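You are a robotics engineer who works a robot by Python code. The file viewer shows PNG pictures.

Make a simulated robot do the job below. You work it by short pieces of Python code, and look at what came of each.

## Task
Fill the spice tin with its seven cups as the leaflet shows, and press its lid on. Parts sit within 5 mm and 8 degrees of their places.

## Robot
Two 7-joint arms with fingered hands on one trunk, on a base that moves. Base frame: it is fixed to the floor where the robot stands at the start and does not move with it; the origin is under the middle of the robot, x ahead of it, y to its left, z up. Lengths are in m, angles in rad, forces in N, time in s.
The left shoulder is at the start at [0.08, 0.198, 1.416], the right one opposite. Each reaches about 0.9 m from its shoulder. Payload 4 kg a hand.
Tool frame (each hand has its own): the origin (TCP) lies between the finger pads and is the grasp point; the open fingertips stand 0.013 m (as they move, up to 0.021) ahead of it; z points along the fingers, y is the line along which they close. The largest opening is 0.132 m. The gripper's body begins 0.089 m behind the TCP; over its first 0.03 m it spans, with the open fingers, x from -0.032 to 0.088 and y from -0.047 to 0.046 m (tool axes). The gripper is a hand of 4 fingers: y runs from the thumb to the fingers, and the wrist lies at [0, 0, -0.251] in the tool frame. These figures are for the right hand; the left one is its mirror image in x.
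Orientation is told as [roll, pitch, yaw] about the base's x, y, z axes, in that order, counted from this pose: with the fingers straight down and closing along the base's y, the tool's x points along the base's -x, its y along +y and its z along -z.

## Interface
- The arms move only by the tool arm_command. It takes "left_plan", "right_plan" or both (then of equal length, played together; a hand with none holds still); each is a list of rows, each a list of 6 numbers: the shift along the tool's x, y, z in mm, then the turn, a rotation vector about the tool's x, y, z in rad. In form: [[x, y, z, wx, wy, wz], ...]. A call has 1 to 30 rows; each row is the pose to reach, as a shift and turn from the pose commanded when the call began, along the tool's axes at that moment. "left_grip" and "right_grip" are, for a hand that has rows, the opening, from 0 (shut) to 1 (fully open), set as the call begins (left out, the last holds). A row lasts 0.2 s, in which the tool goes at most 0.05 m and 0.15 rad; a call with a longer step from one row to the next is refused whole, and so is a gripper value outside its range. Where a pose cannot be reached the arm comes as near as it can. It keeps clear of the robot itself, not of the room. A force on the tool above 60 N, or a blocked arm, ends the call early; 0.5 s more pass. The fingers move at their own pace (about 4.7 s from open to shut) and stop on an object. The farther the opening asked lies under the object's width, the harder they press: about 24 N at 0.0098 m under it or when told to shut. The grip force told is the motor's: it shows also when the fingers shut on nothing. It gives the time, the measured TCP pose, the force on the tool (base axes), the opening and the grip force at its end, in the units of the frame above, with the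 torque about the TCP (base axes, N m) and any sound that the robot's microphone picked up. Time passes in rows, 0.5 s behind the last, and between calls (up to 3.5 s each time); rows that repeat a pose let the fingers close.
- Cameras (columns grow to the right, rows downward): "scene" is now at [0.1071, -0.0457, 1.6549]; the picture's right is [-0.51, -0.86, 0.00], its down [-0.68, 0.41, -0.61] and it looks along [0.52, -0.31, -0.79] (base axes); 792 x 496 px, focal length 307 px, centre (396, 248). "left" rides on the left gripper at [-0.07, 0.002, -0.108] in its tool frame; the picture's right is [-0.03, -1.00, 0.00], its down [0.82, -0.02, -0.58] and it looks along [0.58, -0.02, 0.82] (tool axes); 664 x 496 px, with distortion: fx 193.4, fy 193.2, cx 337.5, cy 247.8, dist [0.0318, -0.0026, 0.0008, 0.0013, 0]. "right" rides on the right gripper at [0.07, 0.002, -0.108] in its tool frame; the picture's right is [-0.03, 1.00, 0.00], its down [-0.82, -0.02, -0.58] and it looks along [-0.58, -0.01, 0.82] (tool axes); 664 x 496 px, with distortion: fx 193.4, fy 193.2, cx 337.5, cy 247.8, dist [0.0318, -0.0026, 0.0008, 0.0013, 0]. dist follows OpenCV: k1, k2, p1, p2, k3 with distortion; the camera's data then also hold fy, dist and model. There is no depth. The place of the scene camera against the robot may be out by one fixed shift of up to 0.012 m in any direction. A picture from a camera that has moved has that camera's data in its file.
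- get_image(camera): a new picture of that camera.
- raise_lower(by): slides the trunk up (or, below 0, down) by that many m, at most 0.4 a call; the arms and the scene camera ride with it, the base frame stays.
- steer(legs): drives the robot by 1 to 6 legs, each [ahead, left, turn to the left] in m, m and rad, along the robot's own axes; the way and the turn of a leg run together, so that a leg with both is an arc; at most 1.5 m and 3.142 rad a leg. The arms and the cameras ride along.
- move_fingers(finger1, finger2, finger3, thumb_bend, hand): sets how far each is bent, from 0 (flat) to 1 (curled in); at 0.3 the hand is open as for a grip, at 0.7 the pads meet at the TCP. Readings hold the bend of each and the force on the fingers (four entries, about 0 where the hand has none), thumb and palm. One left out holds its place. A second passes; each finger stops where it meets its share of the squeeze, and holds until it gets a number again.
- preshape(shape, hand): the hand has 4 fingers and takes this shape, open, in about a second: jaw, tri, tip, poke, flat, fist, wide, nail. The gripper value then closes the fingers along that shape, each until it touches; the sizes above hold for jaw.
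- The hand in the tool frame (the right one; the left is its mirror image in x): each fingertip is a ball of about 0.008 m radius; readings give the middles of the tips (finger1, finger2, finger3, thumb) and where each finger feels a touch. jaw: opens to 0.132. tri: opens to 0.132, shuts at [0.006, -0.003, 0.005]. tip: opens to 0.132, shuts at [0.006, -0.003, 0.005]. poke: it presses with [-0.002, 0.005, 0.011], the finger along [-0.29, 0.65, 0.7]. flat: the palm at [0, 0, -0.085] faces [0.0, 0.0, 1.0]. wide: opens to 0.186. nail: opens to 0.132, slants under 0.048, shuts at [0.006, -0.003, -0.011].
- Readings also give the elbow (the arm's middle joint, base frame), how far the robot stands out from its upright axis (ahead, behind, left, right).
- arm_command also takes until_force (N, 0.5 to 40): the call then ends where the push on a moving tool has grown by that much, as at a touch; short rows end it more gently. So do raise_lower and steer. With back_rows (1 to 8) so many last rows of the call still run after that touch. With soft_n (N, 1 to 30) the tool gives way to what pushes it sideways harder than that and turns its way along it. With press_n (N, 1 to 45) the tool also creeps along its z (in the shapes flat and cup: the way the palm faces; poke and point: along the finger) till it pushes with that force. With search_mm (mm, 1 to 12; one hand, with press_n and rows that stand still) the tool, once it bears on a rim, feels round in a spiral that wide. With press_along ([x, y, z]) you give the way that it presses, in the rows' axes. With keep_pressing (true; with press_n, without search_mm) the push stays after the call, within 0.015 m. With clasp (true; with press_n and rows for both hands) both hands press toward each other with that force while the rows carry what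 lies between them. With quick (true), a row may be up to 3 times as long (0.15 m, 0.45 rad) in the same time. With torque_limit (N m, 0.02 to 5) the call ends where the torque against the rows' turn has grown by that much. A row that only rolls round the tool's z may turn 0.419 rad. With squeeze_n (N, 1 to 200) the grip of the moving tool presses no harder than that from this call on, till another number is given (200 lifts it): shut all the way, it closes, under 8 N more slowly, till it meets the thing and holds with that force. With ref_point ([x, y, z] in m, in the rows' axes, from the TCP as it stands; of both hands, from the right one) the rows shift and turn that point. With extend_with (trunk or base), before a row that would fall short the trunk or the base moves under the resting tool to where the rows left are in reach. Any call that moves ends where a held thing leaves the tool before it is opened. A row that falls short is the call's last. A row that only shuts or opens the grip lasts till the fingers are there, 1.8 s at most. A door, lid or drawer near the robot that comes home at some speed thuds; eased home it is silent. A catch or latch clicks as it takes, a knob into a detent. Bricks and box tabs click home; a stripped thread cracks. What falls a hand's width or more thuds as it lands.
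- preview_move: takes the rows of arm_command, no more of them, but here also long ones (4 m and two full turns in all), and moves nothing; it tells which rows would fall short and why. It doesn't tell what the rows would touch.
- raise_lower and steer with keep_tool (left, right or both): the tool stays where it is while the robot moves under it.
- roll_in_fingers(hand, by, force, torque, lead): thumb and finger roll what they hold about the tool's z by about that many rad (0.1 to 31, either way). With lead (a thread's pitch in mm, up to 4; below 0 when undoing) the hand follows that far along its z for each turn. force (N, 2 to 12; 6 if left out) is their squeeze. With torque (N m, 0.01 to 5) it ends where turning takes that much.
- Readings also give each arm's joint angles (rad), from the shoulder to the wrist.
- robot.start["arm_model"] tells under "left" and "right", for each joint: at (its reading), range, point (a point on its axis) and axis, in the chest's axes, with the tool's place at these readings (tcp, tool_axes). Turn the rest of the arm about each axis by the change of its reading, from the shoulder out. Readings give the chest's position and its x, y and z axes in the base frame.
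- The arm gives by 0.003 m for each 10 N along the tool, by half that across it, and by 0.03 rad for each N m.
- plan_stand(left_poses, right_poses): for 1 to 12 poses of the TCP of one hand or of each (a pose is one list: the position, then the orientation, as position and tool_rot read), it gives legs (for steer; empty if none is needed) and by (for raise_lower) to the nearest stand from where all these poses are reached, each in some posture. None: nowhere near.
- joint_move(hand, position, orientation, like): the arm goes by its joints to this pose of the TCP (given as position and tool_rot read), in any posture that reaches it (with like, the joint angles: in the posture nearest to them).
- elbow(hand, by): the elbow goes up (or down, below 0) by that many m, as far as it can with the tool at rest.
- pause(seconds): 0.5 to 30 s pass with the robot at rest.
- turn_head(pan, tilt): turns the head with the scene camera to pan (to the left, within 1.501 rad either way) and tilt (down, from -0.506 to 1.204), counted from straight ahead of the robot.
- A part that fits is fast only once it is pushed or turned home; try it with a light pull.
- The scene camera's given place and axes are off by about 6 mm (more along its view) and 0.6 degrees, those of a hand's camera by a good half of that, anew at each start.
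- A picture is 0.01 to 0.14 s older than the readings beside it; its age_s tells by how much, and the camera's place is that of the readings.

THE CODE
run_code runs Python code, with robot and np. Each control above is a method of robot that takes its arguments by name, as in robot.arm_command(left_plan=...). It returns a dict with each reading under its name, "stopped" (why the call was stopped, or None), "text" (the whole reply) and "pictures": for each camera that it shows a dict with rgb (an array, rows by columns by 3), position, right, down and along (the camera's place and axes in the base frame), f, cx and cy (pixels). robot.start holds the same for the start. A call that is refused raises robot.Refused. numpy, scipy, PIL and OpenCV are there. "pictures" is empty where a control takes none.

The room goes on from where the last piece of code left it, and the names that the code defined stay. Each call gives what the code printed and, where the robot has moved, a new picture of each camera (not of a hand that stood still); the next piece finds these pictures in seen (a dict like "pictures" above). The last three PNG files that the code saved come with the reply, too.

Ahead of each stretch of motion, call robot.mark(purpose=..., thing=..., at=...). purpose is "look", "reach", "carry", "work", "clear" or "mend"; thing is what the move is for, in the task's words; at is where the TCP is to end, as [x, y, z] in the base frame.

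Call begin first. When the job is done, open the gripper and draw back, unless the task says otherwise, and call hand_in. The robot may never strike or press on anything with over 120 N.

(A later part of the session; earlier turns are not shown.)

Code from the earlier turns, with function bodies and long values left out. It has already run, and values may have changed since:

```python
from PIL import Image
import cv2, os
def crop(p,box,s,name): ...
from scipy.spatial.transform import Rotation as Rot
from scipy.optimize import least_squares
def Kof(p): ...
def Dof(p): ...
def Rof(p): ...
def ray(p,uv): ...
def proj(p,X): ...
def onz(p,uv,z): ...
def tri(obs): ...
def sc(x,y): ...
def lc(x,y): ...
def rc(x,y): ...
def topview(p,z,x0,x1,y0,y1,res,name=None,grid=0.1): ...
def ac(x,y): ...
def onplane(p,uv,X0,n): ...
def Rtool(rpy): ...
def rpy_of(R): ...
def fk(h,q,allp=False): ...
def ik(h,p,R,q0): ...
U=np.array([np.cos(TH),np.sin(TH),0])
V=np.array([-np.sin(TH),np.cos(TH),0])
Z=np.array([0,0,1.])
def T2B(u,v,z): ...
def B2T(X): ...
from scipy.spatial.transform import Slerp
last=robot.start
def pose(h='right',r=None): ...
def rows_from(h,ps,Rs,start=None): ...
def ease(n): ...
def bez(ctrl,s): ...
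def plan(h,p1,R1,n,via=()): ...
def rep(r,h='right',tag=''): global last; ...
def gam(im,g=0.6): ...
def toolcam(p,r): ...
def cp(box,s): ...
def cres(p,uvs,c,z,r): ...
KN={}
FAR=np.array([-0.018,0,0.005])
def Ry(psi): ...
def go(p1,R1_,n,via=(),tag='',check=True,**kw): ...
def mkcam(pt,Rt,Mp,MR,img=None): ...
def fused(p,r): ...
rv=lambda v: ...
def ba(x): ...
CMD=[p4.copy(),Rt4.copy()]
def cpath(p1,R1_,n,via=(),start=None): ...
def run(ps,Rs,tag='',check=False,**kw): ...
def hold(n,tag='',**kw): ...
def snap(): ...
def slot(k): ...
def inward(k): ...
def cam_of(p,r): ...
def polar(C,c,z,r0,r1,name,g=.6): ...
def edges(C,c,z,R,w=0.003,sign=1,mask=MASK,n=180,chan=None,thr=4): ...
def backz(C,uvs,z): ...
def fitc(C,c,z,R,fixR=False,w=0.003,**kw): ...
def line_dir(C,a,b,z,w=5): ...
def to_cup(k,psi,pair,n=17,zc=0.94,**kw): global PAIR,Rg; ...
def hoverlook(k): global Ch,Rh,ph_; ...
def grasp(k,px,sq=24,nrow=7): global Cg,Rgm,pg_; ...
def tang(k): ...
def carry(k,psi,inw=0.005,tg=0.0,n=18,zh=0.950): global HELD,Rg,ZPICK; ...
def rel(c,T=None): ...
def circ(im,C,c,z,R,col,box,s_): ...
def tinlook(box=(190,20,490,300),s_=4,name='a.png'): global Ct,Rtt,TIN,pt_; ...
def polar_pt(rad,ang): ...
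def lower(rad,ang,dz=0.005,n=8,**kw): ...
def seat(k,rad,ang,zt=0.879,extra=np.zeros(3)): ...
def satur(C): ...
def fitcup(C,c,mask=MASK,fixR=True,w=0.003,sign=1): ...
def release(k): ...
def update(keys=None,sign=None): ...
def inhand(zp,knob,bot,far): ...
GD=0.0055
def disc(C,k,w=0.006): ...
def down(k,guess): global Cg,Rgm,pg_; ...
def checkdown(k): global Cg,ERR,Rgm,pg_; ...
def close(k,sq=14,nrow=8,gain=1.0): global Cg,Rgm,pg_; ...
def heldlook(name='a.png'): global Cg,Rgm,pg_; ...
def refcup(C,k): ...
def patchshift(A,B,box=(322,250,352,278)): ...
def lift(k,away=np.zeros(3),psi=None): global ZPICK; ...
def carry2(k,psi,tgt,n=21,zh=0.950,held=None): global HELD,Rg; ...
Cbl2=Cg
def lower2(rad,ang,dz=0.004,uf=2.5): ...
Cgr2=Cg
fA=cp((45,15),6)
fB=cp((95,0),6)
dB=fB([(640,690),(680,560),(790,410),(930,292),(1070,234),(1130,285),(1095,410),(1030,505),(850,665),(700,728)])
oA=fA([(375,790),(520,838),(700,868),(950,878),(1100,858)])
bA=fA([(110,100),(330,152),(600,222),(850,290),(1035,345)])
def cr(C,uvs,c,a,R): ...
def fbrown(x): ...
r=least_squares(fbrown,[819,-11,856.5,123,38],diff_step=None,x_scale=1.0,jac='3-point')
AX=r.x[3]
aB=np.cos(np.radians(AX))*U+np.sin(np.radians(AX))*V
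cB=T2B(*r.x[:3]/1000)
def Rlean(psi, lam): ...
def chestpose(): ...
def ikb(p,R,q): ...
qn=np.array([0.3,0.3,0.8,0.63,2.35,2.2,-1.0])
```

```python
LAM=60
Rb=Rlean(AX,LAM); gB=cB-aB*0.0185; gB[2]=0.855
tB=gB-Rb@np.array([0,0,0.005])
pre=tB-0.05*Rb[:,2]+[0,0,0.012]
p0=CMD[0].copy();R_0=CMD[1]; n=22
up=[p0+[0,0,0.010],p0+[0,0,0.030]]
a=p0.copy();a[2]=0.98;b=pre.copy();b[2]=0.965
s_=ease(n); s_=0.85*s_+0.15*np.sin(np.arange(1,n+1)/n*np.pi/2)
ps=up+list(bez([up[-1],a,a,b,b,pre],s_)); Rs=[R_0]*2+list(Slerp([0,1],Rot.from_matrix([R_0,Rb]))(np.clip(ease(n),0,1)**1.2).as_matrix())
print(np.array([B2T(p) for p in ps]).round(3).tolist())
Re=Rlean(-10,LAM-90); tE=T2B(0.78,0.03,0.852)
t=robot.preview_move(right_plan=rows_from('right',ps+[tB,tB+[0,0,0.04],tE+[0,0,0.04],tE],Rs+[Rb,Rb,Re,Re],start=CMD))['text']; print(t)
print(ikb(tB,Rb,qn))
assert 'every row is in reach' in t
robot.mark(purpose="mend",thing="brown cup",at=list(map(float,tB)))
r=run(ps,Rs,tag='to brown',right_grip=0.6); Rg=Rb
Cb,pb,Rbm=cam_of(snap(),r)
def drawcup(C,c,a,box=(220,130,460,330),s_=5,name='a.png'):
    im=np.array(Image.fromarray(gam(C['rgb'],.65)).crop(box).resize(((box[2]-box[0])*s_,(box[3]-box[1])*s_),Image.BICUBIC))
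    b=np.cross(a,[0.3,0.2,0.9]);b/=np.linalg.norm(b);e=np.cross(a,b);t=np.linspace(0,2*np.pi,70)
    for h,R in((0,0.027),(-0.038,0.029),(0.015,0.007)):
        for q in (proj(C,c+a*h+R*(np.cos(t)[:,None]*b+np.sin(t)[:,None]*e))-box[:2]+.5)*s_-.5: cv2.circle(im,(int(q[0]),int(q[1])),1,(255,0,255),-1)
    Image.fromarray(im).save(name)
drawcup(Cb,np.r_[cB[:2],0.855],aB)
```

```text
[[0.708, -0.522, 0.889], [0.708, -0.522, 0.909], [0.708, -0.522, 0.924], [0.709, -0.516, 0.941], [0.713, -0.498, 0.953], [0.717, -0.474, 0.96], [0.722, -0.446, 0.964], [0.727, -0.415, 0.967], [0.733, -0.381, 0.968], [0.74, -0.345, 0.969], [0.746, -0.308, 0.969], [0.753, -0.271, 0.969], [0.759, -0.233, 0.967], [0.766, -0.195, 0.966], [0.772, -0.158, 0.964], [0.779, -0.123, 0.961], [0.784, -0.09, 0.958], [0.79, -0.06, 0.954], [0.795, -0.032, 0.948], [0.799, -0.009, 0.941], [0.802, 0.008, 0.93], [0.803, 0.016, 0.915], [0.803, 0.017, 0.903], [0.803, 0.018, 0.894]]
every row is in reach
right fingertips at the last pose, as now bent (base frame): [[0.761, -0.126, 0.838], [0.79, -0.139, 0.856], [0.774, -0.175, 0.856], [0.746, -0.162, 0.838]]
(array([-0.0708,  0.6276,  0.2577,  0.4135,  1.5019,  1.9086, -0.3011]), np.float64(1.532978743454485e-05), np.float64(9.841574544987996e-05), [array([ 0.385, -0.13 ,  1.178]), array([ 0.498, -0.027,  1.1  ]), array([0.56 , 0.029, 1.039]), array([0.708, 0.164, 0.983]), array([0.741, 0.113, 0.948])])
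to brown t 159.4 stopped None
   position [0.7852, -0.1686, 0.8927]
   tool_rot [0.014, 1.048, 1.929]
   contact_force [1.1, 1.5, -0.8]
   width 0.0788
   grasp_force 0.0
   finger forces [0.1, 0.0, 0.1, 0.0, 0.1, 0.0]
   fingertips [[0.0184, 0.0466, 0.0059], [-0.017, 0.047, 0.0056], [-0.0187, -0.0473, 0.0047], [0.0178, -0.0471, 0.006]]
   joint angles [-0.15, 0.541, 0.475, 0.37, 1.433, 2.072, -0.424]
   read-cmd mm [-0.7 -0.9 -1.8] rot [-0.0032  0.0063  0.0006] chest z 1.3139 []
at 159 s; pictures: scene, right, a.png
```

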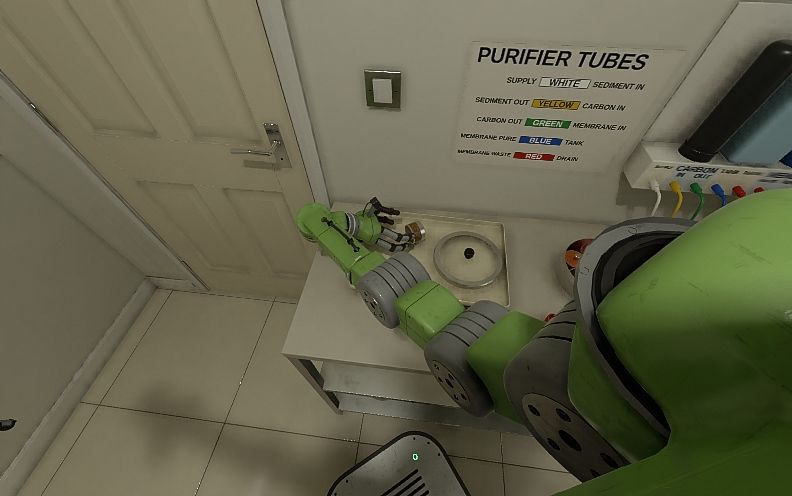

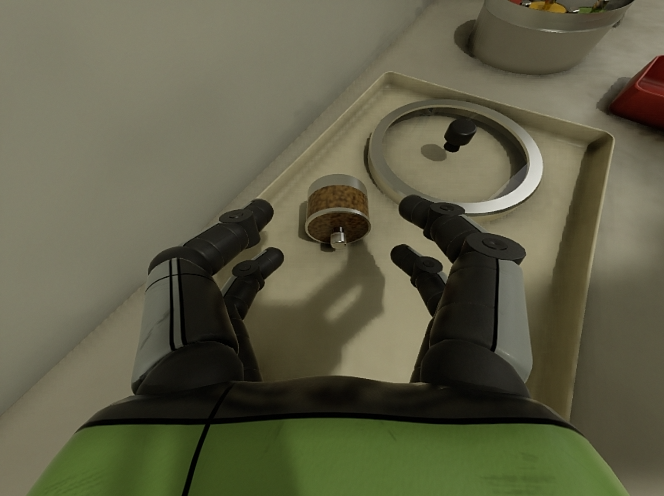

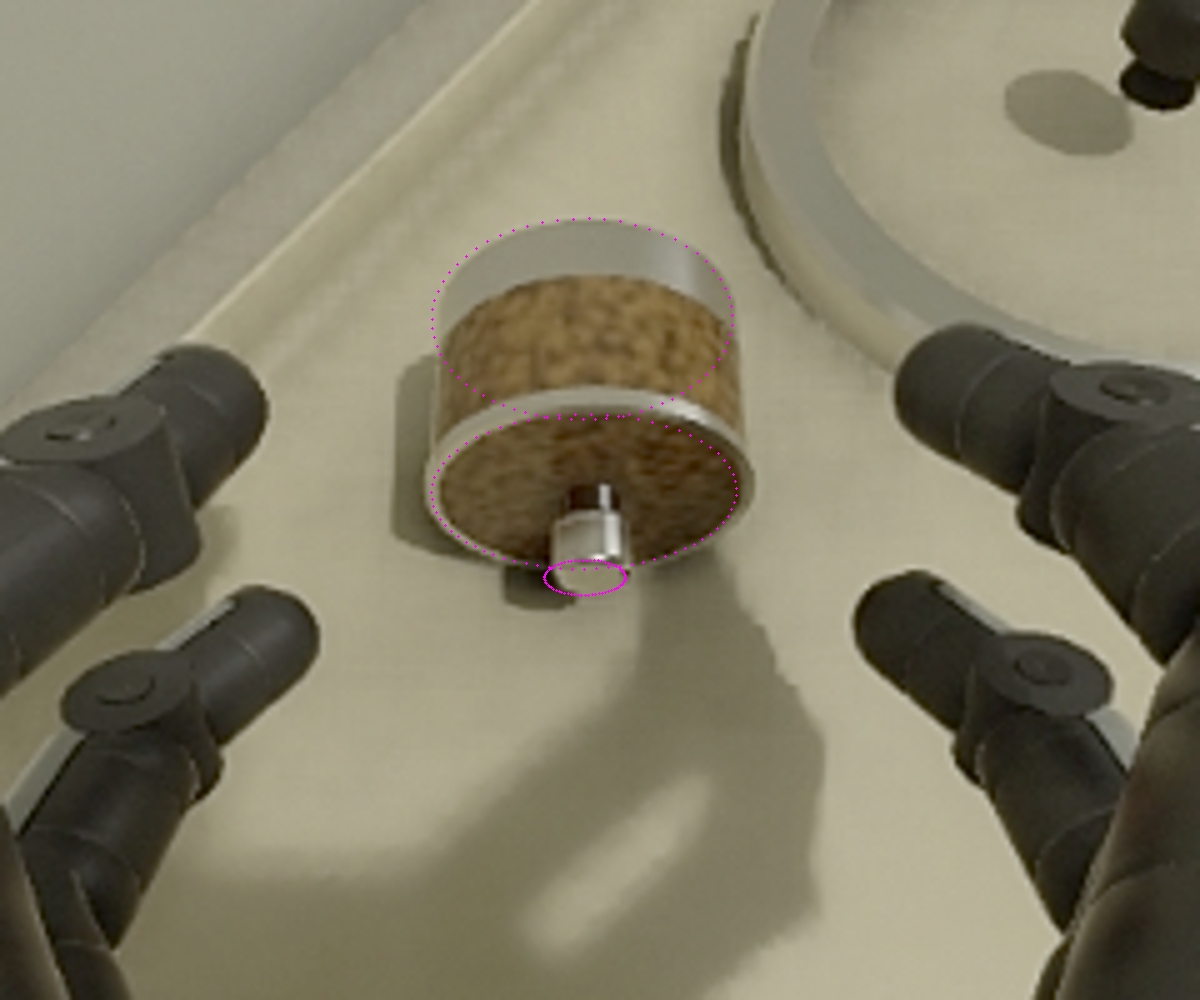

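```python
Clid=Cb
pc=CMD[0]+(tB+Rb@[0,0.0005,0]-pb)
r=run(*cpath(pc,Rb,8,via=[pc-0.03*Rb[:,2]]),tag='in',until_force=4,right_grip=0.54)
assert not r['stopped'] and max(r['right_finger forces'])<0.5
r=hold(1,tag='grip',right_grip=0.3,squeeze_n=12); print(r.get('right_touch'))
Cb,pb,Rbm=cam_of(snap(),r); print(pb-tB)
drawcup(Cb,np.r_[cB[:2],0.855],aB)
```

```text
in t 162.1 stopped None
   position [0.7995, -0.2078, 0.8583]
   tool_rot [0.014, 1.043, 1.929]
   contact_force [0.3, 0.0, 0.5]
   width 0.0707
   grasp_force 0.0
   finger forces [0.1, 0.0, 0.0, 0.1, 0.0, 0.0]
   fingertips [[0.0171, 0.0431, 0.0053], [-0.0178, 0.0425, 0.0053], [-0.0183, -0.0428, 0.0046], [0.0183, -0.0428, 0.0052]]
   joint angles [-0.073, 0.581, 0.342, 0.384, 1.499, 1.918, -0.314]
   read-cmd mm [-0.6  0.4 -0.4] rot [0.0015 0.008  0.0007] chest z 1.3139 []
grip t 163.1 stopped None
   position [0.7997, -0.2079, 0.8585]
   tool_rot [0.012, 1.047, 1.929]
   contact_force [0.9, -0.3, 0.3]
   width 0.0459
   grasp_force 12.5
   finger forces [7.3, 9.1, 10.2, 0.0, 6.5, 0.1]
   fingertips [[0.0181, 0.0292, 0.0051], [-0.0185, 0.0318, 0.0052], [-0.0177, -0.0323, 0.004], [0.0189, -0.0289, 0.005]]
   joint angles [-0.073, 0.581, 0.342, 0.384, 1.499, 1.918, -0.314]
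   read-cmd mm [-0.4  0.3 -0.2] rot [-0.0019  0.0057  0.0024] chest z 1.3139 []
[[0.0157, 0.0235, 0.0064], [-0.0174, 0.0266, 0.0036], [-0.0169, -0.0271, 0.004], [0.0166, -0.0241, 0.0058]]
[0.0001 0.0009 0.0022]
at 163 s; pictures: scene, right, a.png
```

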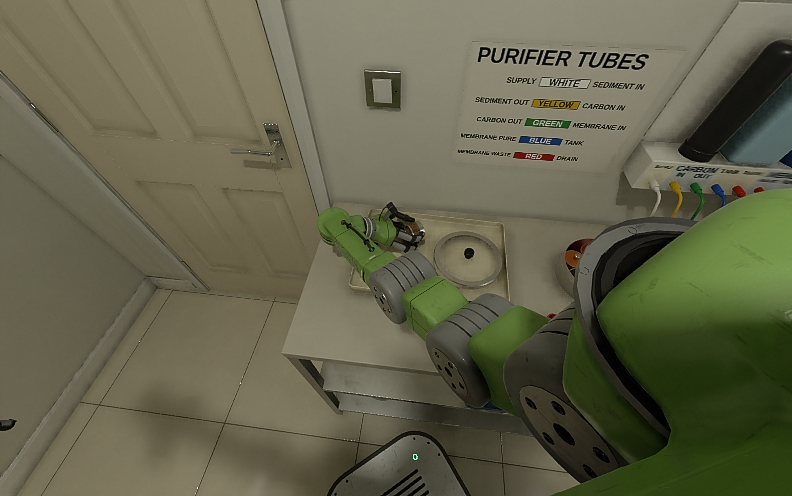

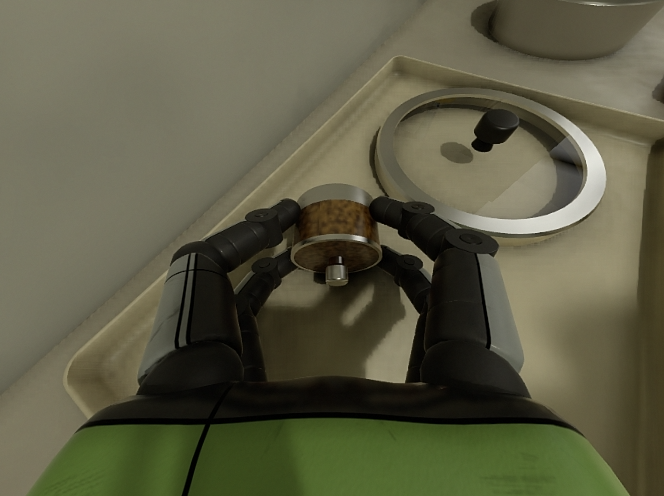

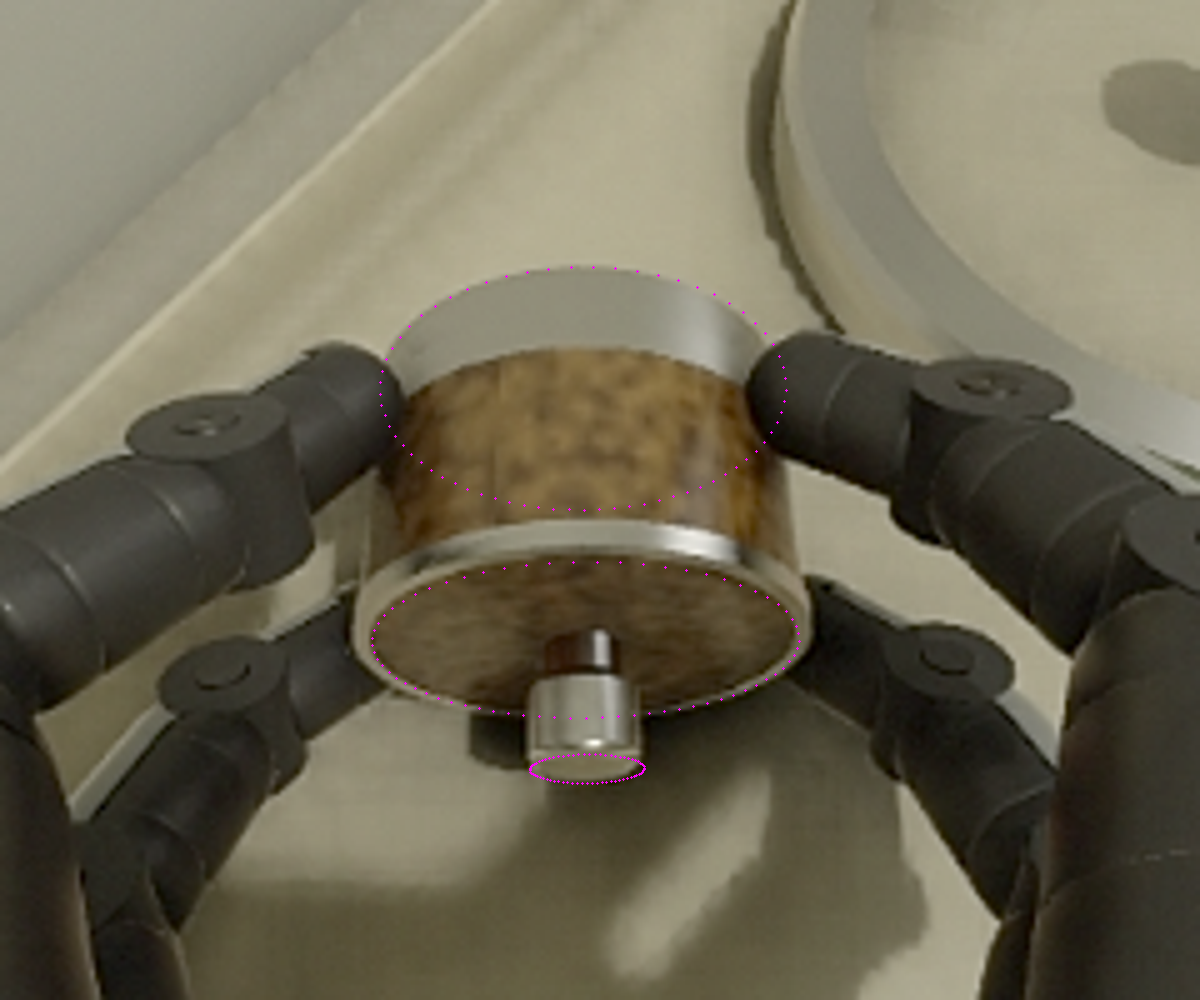

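```python
cT=Rbm.T@(np.r_[cB[:2],0.855]-pb); aT=Rbm.T@aB
Re=Rlean(-15,LAM-90); w=np.cross(Re@aT,Z); Re=rv(w)@Re; print(Re@aT)
cE=T2B(0.80,-0.005,0.865+0.006); tE=cE-Re@cT; print(B2T(tE))
robot.mark(purpose="mend",thing="brown cup",at=list(map(float,tE-[0,0,0.006])))
p0=CMD[0].copy(); n=26
ps=[p0+[0,0,0.005],p0+[0,0,0.014]]; Rs=[Rb]*2
s_=ease(n); sl=Slerp([0,1],Rot.from_matrix([Rb,Re]))
for x in np.clip(s_,0,1):
    ps.append((p0+[0,0,0.016])*(1-x)+tE*x+[0,0,0.022*np.sin(np.pi*x)**0.7 if x<1 else 0]); Rs.append(sl(x).as_matrix())
low=[]
for p,R in zip(ps,Rs):
    a=R@aT; c=p+R@cT-0.039*a; low.append(c[2]-0.029*np.sqrt(max(0,1-a[2]**2)))
print(np.round(low,3)); print(np.round([(p+R@[0.088,0,-0.089])[2] for p,R in zip(ps,Rs)],3))
r=run(ps,Rs,tag='right up',check=True); Rg=Re
Cb,pb,Rbm=cam_of(snap(),r); drawcup(Cb,pb+Rbm@cT,Rbm@aT); print(pb+Rbm@cT,Rbm@aT)
```

```text
[-0. -0.  1.]
[ 0.7954 -0.0041  0.8576]
[0.83  0.839 0.843 0.844 0.845 0.846 0.847 0.848 0.849 0.849 0.849 0.849 0.848 0.847 0.847 0.846 0.845 0.844 0.843 0.842 0.84  0.839 0.838 0.837 0.836 0.835
 0.834 0.832]
[0.984 0.993 0.998 1.    1.002 1.003 1.004 1.005 1.005 1.004 1.002 0.998 0.994 0.988 0.981 0.973 0.964 0.955 0.946 0.938 0.929 0.921 0.914 0.908 0.903 0.898
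 0.894 0.891]
right up t 168.9 stopped None
   position [0.7724, -0.1877, 0.8579]
   tool_rot [-0.004, -0.521, -0.488]
   contact_force [-0.6, -0.3, -0.9]
   width 0.0455
   grasp_force 12.4
   finger forces [7.3, 9.9, 10.7, 0.0, 6.7, 0.0]
   fingertips [[0.0174, 0.0272, 0.0043], [-0.0185, 0.0318, 0.0052], [-0.0177, -0.0323, 0.004], [0.0189, -0.0289, 0.005]]
   joint angles [0.112, 0.113, 0.335, 1.454, 2.182, 1.855, 1.74]
   read-cmd mm [-0.7 -0.8  0.3] rot [-0.0006  0.0032  0.0038] chest z 1.3129 []
[ 0.7773 -0.1895  0.871 ] [0.004  0.0004 1.    ]
at 169 s; pictures: scene, right, a.png
```

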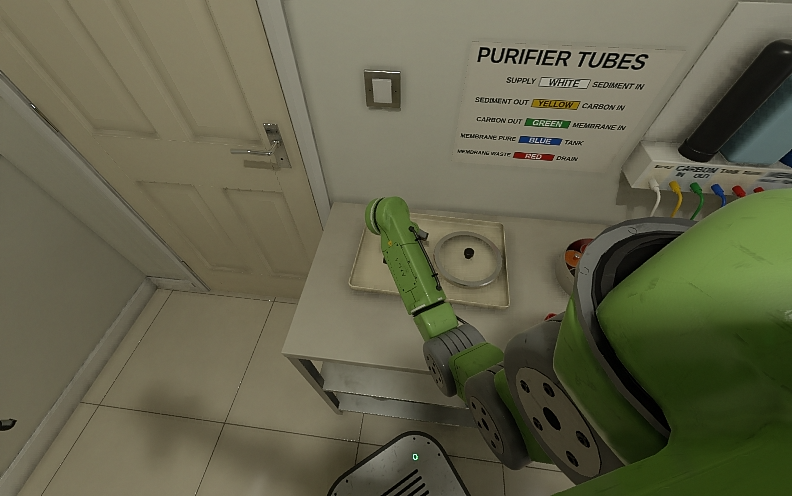

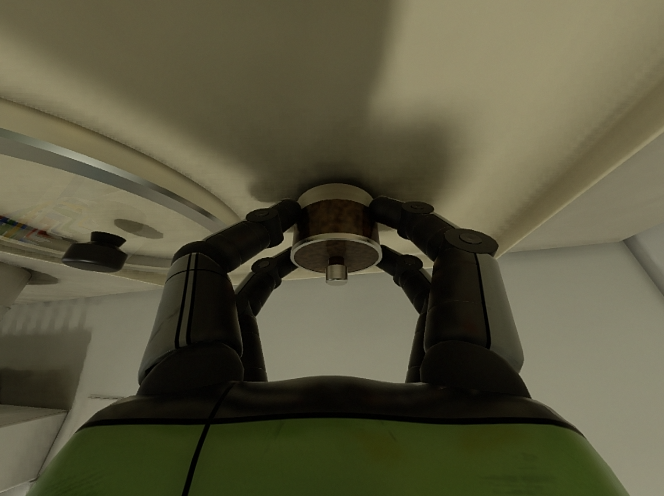

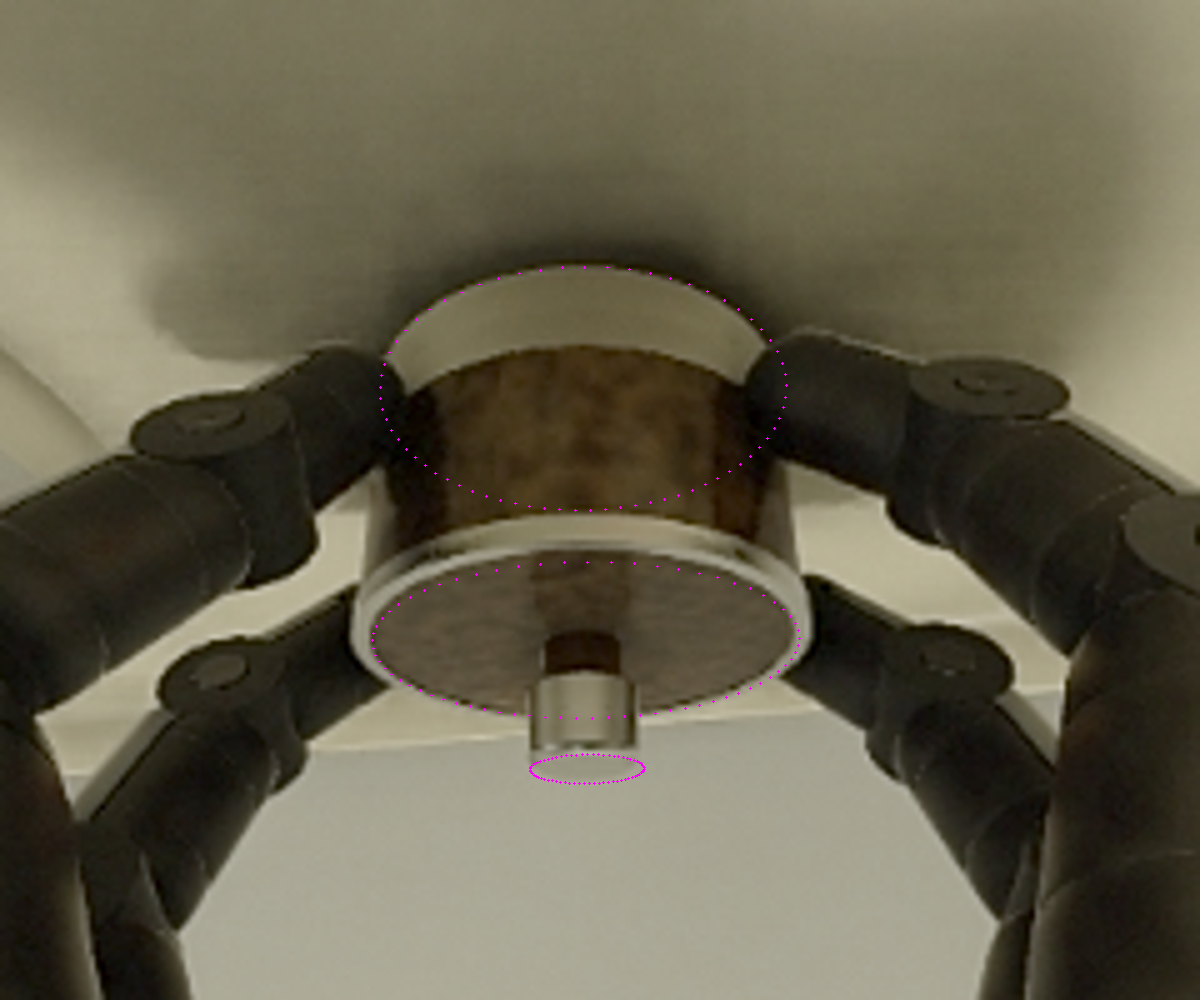

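```python
Clid2=Cb
p0=CMD[0].copy()
r=run([p0-[0,0,z] for z in (0.002,0.004,0.0055,0.007)],[Re]*4,tag='set',until_force=3)
Cb,pb,Rbm=cam_of(snap(),r); c=pb+Rbm@cT; print(c); KN['brown']=np.r_[c[:2],0.88]
r=hold(1,tag='open',right_grip=0.54)
assert max(r['right_finger forces'])<0.5
p0=CMD[0].copy(); PAIR=FAR; Rg=Ry(-50); pt=KN['brown']+[0,0,0.016]-Rg@FAR
sl=Slerp([0,1],Rot.from_matrix([Re,Rg]))
r=run([p0+[0,0,z] for z in (0.008,0.022,0.036,0.046)],[sl(x).as_matrix() for x in (0,0.02,0.06,0.12)],tag='rise')
robot.mark(purpose="reach",thing="brown cup",at=list(map(float,pt-[0,0,0.0215])))
r=run(*cpath(pt,Rg,9,via=[pt+[0,0,0.018]]),tag='over knob',check=True,right_grip=0.18)
hoverlook('brown')
```

```text
set t 170.4 stopped stopped in row 4 (right hand): the force on the tool changed by as much as was asked; the commanded pose now lies on the row's line, as far along as the tool got
   position [0.773, -0.1869, 0.8522]
   tool_rot [-0.004, -0.521, -0.488]
   contact_force [-0.8, -0.5, 1.1]
   width 0.0456
   grasp_force 12.3
   finger forces [7.7, 11.4, 11.9, 0.1, 7.4, 0.0]
   fingertips [[0.0174, 0.0272, 0.0043], [-0.0185, 0.0318, 0.0052], [-0.0177, -0.0323, 0.004], [0.0189, -0.0289, 0.005]]
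   joint angles [0.113, 0.115, 0.325, 1.449, 2.19, 1.836, 1.752]
   read-cmd mm [-0.1 -0.   1.6] rot [-0.0006  0.0032  0.0038] chest z 1.3129 []
[ 0.778  -0.1893  0.8656]
open t 171.9 stopped None
   position [0.773, -0.187, 0.8518]
   tool_rot [-0.004, -0.521, -0.488]
   contact_force [0.5, -0.4, 0.0]
   width 0.0707
   grasp_force 0.0
   finger forces [0.1, 0.0, 0.0, 0.0, 0.1, 0.0]
   fingertips [[0.0184, 0.0433, 0.0048], [-0.0186, 0.0443, 0.0055], [-0.0178, -0.0445, 0.0047], [0.0186, -0.0433, 0.0052]]
   joint angles [0.113, 0.115, 0.325, 1.449, 2.19, 1.836, 1.754]
   read-cmd mm [ 0.  -0.1 -0.4] rot [-0.0006  0.0032  0.0038] chest z 1.3129 []
rise t 173.2 stopped None
   position [0.7735, -0.1885, 0.8979]
   tool_rot [0.017, -0.458, -0.575]
   contact_force [0.1, -0.1, 0.1]
   width 0.0709
   grasp_force 0.1
   finger forces [0.1, 0.1, 0.0, 0.0, 0.0, 0.0]
   fingertips [[0.0184, 0.0433, 0.0048], [-0.0186, 0.0443, 0.0055], [-0.0178, -0.0445, 0.0047], [0.0186, -0.0433, 0.0052]]
   joint angles [0.131, 0.148, 0.421, 1.447, 2.098, 2.082, 1.642]
   read-cmd mm [ 0.5 -1.6 -0.3] rot [ 0.0018  0.0036 -0.0015] chest z 1.3129 []
over knob t 175.4 stopped None
   position [0.7709, -0.1738, 0.8994]
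   tool_rot [-0.008, -0.001, -1.105]
   contact_force [1.0, 1.3, 0.3]
   width 0.0227
   grasp_force 0.1
   finger forces [0.1, 0.0, 0.0, 0.0, 0.0, 0.0]
   fingertips [[0.017, 0.02, 0.0043], [-0.019, 0.0189, 0.0048], [-0.0184, -0.0201, 0.0055], [0.019, -0.0197, 0.0052]]
   joint angles [0.262, 0.45, 0.38, 1.11, 2.126, 2.534, 1.836]
   read-cmd mm [ 1.  -0.6 -1.6] rot [-0.0045  0.0067 -0.0003] chest z 1.3135 []
pred [531.1342 749.8652] fused [ 0.7712 -0.174   0.8997]
at 175 s; pictures: scene, right, a.png
```

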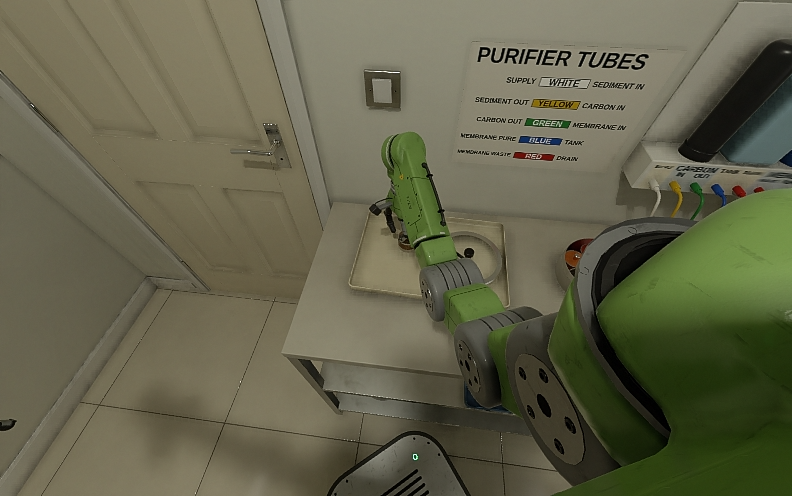

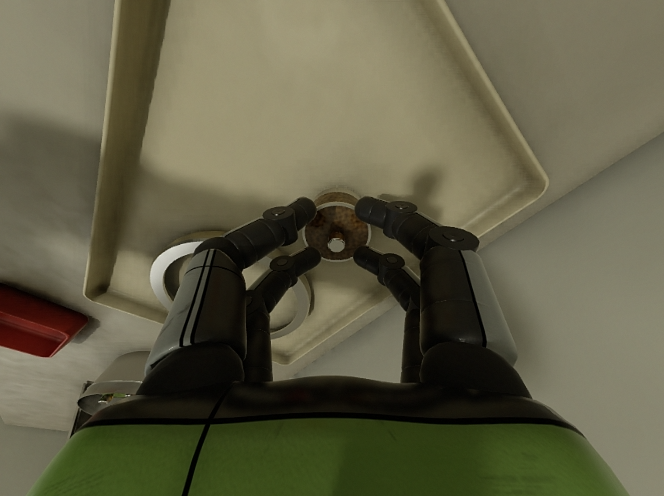

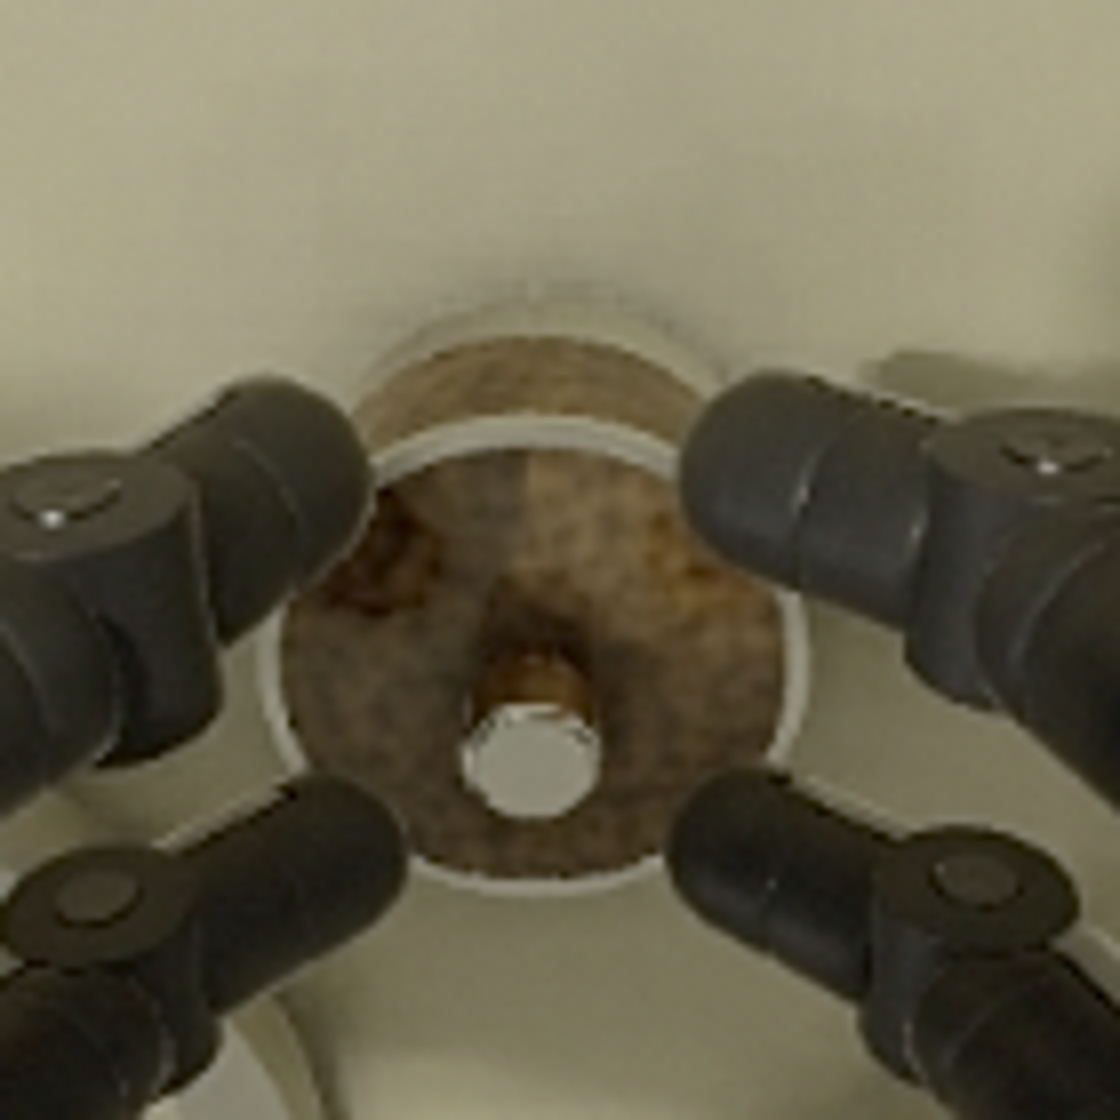

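```python
down('brown',(532,767))
```

```text
by knob [ 0.779  -0.1911  0.88  ]
disc brown (array([ 0.7786, -0.1908]), np.float64(0.02702312810881992), 58, 0.1)
down t 176.8 stopped None
   position [0.7697, -0.1728, 0.8781]
   tool_rot [-0.008, -0.003, -1.103]
   contact_force [-0.8, -0.1, -1.7]
   width 0.0227
   grasp_force 0.0
   finger forces [0.0, 0.0, 0.0, 0.0, 0.0, 0.1]
   fingertips [[0.017, 0.02, 0.0043], [-0.019, 0.0189, 0.0048], [-0.0184, -0.0201, 0.0055], [0.019, -0.0197, 0.0052]]
   joint angles [0.258, 0.456, 0.319, 1.124, 2.192, 2.447, 1.904]
   read-cmd mm [ 0.3  0.9 -3.2] rot [-0.0063  0.0058  0.0017] chest z 1.3135 []
disc brown (array([ 0.7777, -0.1904]), np.float64(0.026923151837933722), 81, 0.1)
tcp [ 0.7694 -0.1729  0.8794] knob minus pinch, tool mm [-1.4 -0.5 -0.1] None
at 177 s; pictures: scene, right, a.png
```

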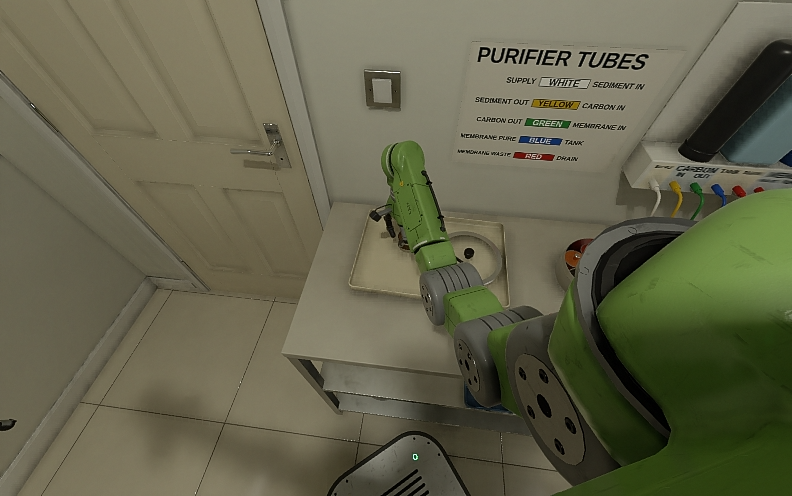

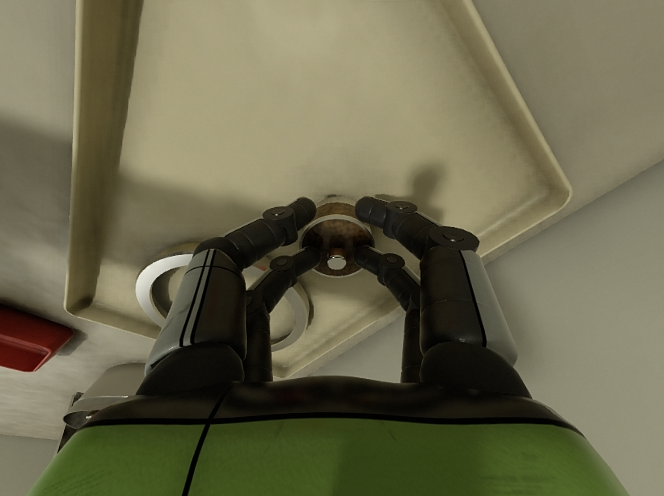

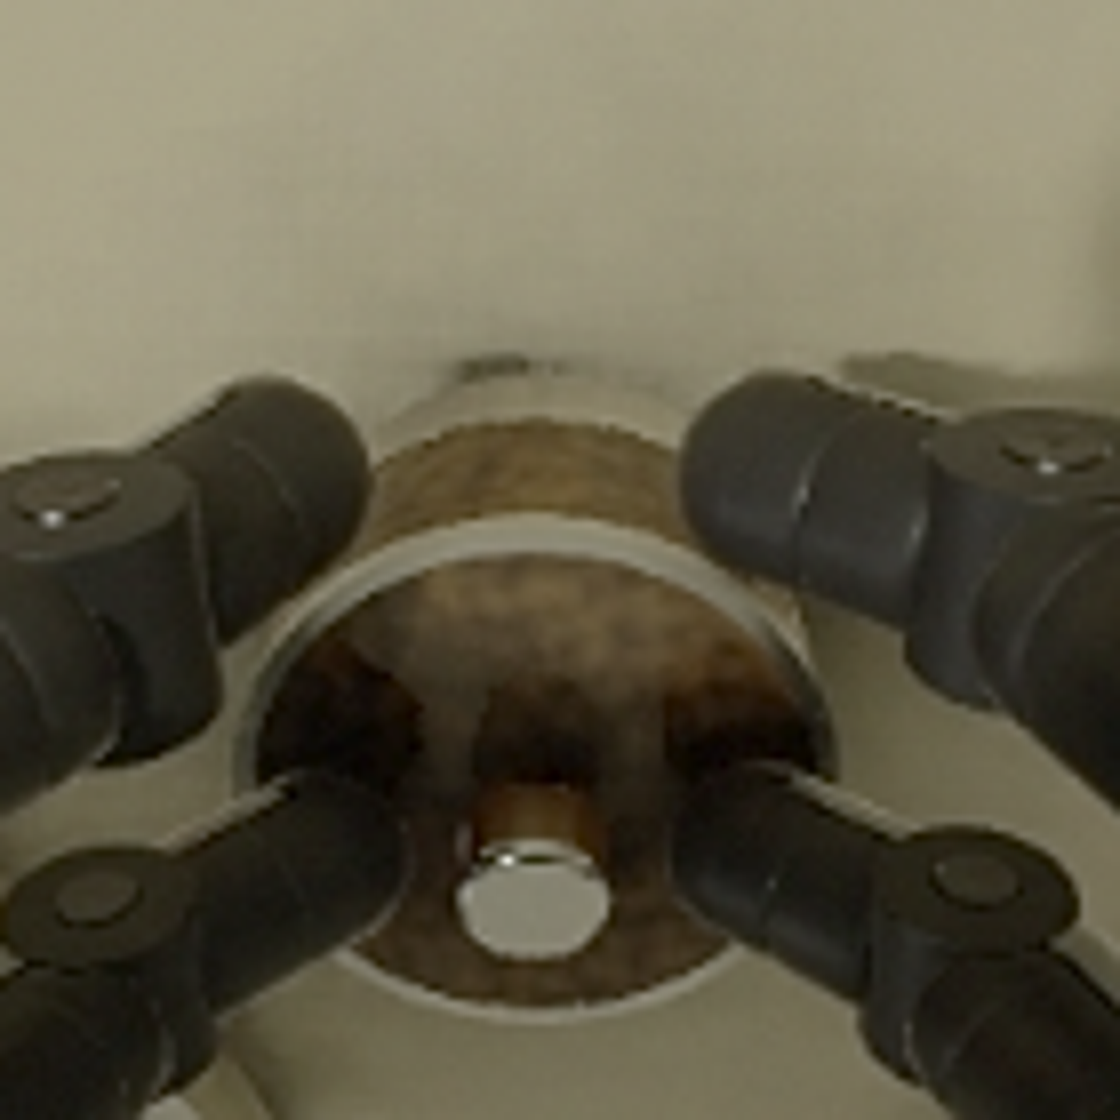

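```python
ERR=np.array([-0.0008,-0.0003,-0.0002]); close('brown')
print((Rgm.T@(KN['brown']-[0,0,GD]-pg_)-PAIR)*1000)
```

```text
close t 179.5 stopped None
   position [0.7691, -0.1736, 0.8795]
   tool_rot [-0.007, -0.003, -1.105]
   contact_force [0.0, -1.1, -0.2]
   width 0.0023
   grasp_force 3.4
   finger forces [0.0, 3.0, 3.3, 0.1, 0.0, 0.0]
   fingertips [[0.0183, 0.0078, 0.0049], [-0.0179, 0.0129, 0.0045], [-0.0181, -0.0125, 0.0062], [0.0191, -0.0047, 0.0037]]
   joint angles [0.26, 0.456, 0.321, 1.122, 2.192, 2.449, 1.901]
   read-cmd mm [-0.6  0.9 -2. ] rot [-0.0058  0.0049 -0.0003] chest z 1.3135 []
now [ 0.7701 -0.1741  0.8796] [None, [-0.018, 0.0075, 0.0052], [-0.0186, -0.0074, 0.0058], None]
[ 0.022  -0.5009  0.1822]
at 179 s; pictures: scene, right, a.png
```

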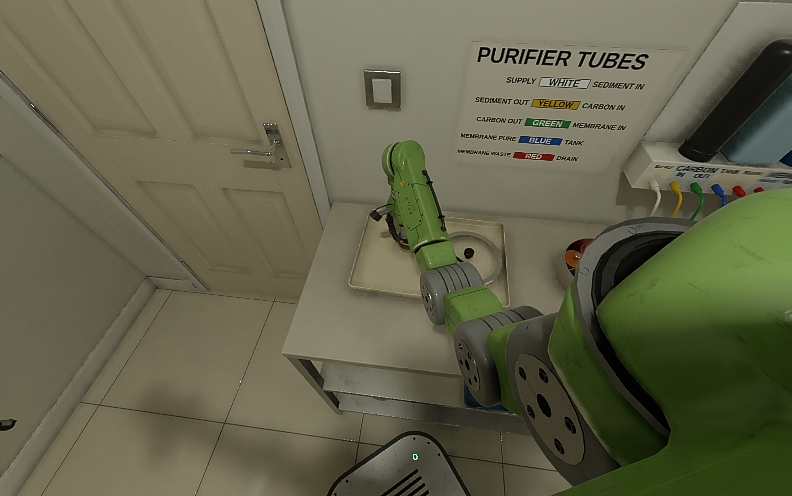

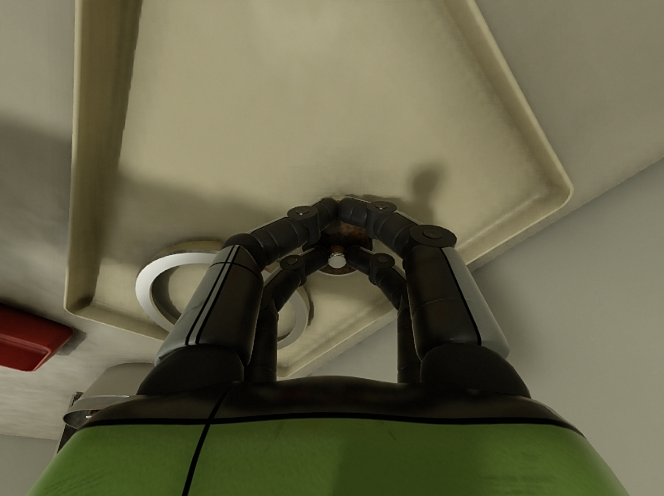

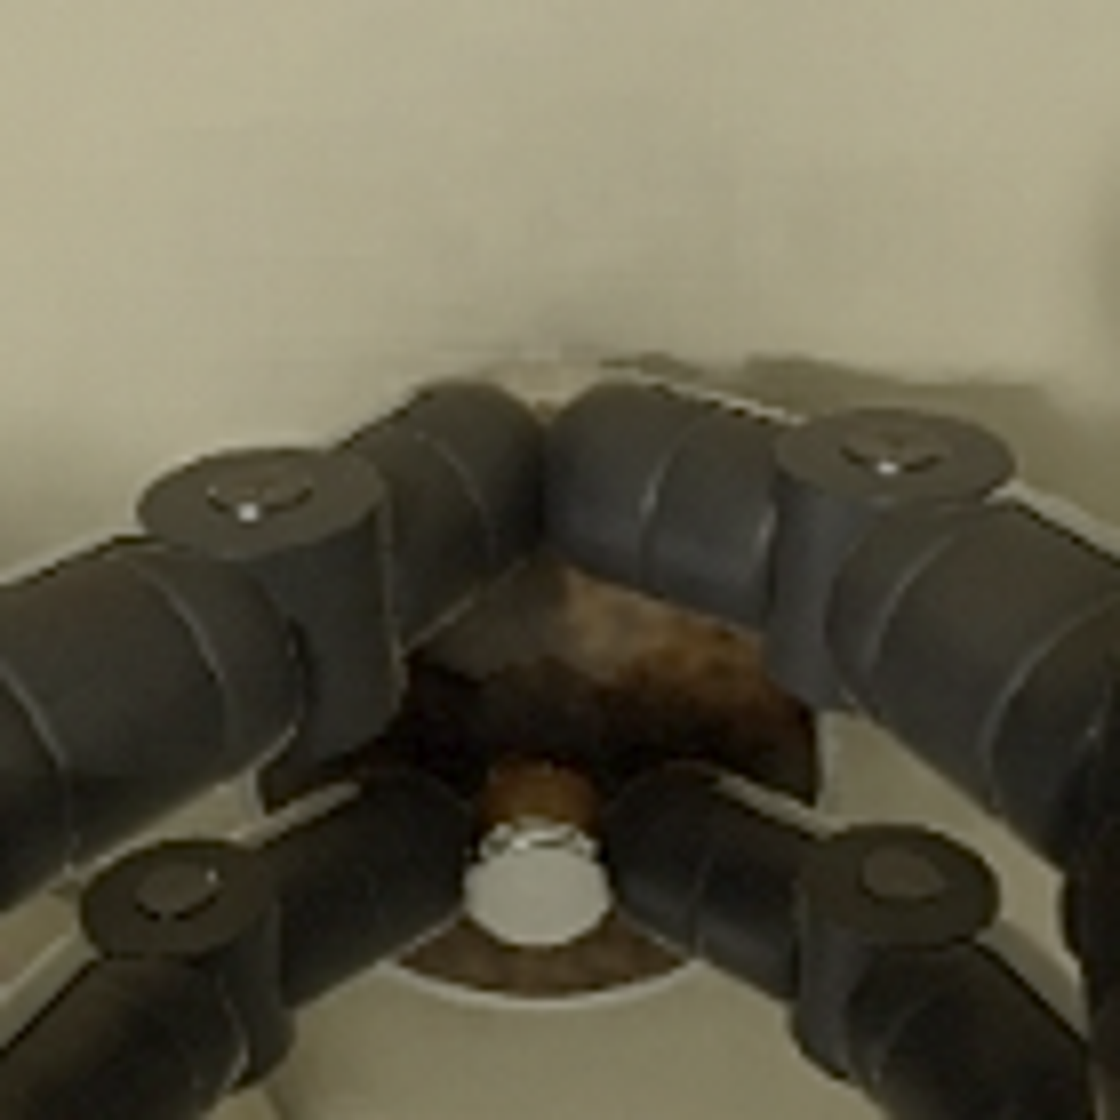

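```python
A=Cg['rgb']; lift('brown',psi=-113)
sft,q=patchshift(A,Cg['rgb']); assert np.abs(sft).max()<0.7 and min(last['right_finger forces'][1:3])>1.8
r=carry2('brown',-113,polar_pt(57,-119.6),n=20,held=[-0.018,0,0]); update(['orange','red','yellow','black','green'])
```

```text
lift t 180.6 stopped None
   position [0.7709, -0.1743, 0.899]
   tool_rot [-0.007, -0.003, -1.105]
   contact_force [-0.4, -0.2, -0.7]
   width 0.0027
   grasp_force 3.2
   finger forces [0.0, 3.0, 3.0, 0.0, 0.0, 0.0]
   fingertips [[0.0183, 0.0078, 0.0049], [-0.0179, 0.0129, 0.0045], [-0.0181, -0.0125, 0.0062], [0.0191, -0.0047, 0.0037]]
   joint angles [0.262, 0.449, 0.379, 1.115, 2.126, 2.536, 1.834]
   read-cmd mm [ 1.2  0.2 -2.5] rot [-0.0058  0.0049 -0.0003] chest z 1.3135 []
now [ 0.7709 -0.1746  0.8994] [None, [-0.0184, 0.0068, 0.0043], [-0.0192, -0.0074, 0.0057], None]
shift px (array([ 0.125, -0.25 ]), 0.98)
carry brown t 186.0 stopped None
   position [0.5837, -0.7042, 0.9502]
   tool_rot [0.001, -0.002, -2.205]
   contact_force [-0.6, 0.5, -0.5]
   width 0.0027
   grasp_force 3.3
   finger forces [0.0, 3.0, 3.1, 0.0, 0.0, 0.0]
   fingertips [[0.0183, 0.0078, 0.0049], [-0.0179, 0.0129, 0.0045], [-0.0181, -0.0125, 0.0062], [0.0191, -0.0047, 0.0037]]
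   joint angles [1.37, 0.565, 0.464, 0.937, 2.089, 2.585, 1.787]
   read-cmd mm [-0.8 -0.7  0.2] rot [-0.0022  0.0004 -0.0008] chest z 1.314 []
tin [ 0.6123 -0.6759] R 0.0904 dz -0.0007 82 0.1 tcp [ 0.5848 -0.7046  0.9492]
floor (array([ 0.6124, -0.6768]), 0.09, 89, 0.96)
held at (57.7, -118.2)
orange knob pred [648. 108.]
red knob pred [897. 376.]
white knob pred [822. 695.]
yellow knob pred [611. 533.]
black knob pred [333. 308.]
green knob pred [359. 654.]
shift px (array([-0.25, -0.25]), 0.79)
orange 0.027 (69, 0.1) (59.9, 60.2)
red 0.0271 (90, 0.09) (58.8, 1.5)
yellow 0.0271 (90, 0.47) (0.9, -20.7)
black 0.027 (90, 0.0) (60.5, 119.6)
green 0.0269 (61, 0.1) (60.3, -179.7)
at 186 s; pictures: scene, right, a.png, b.png
```

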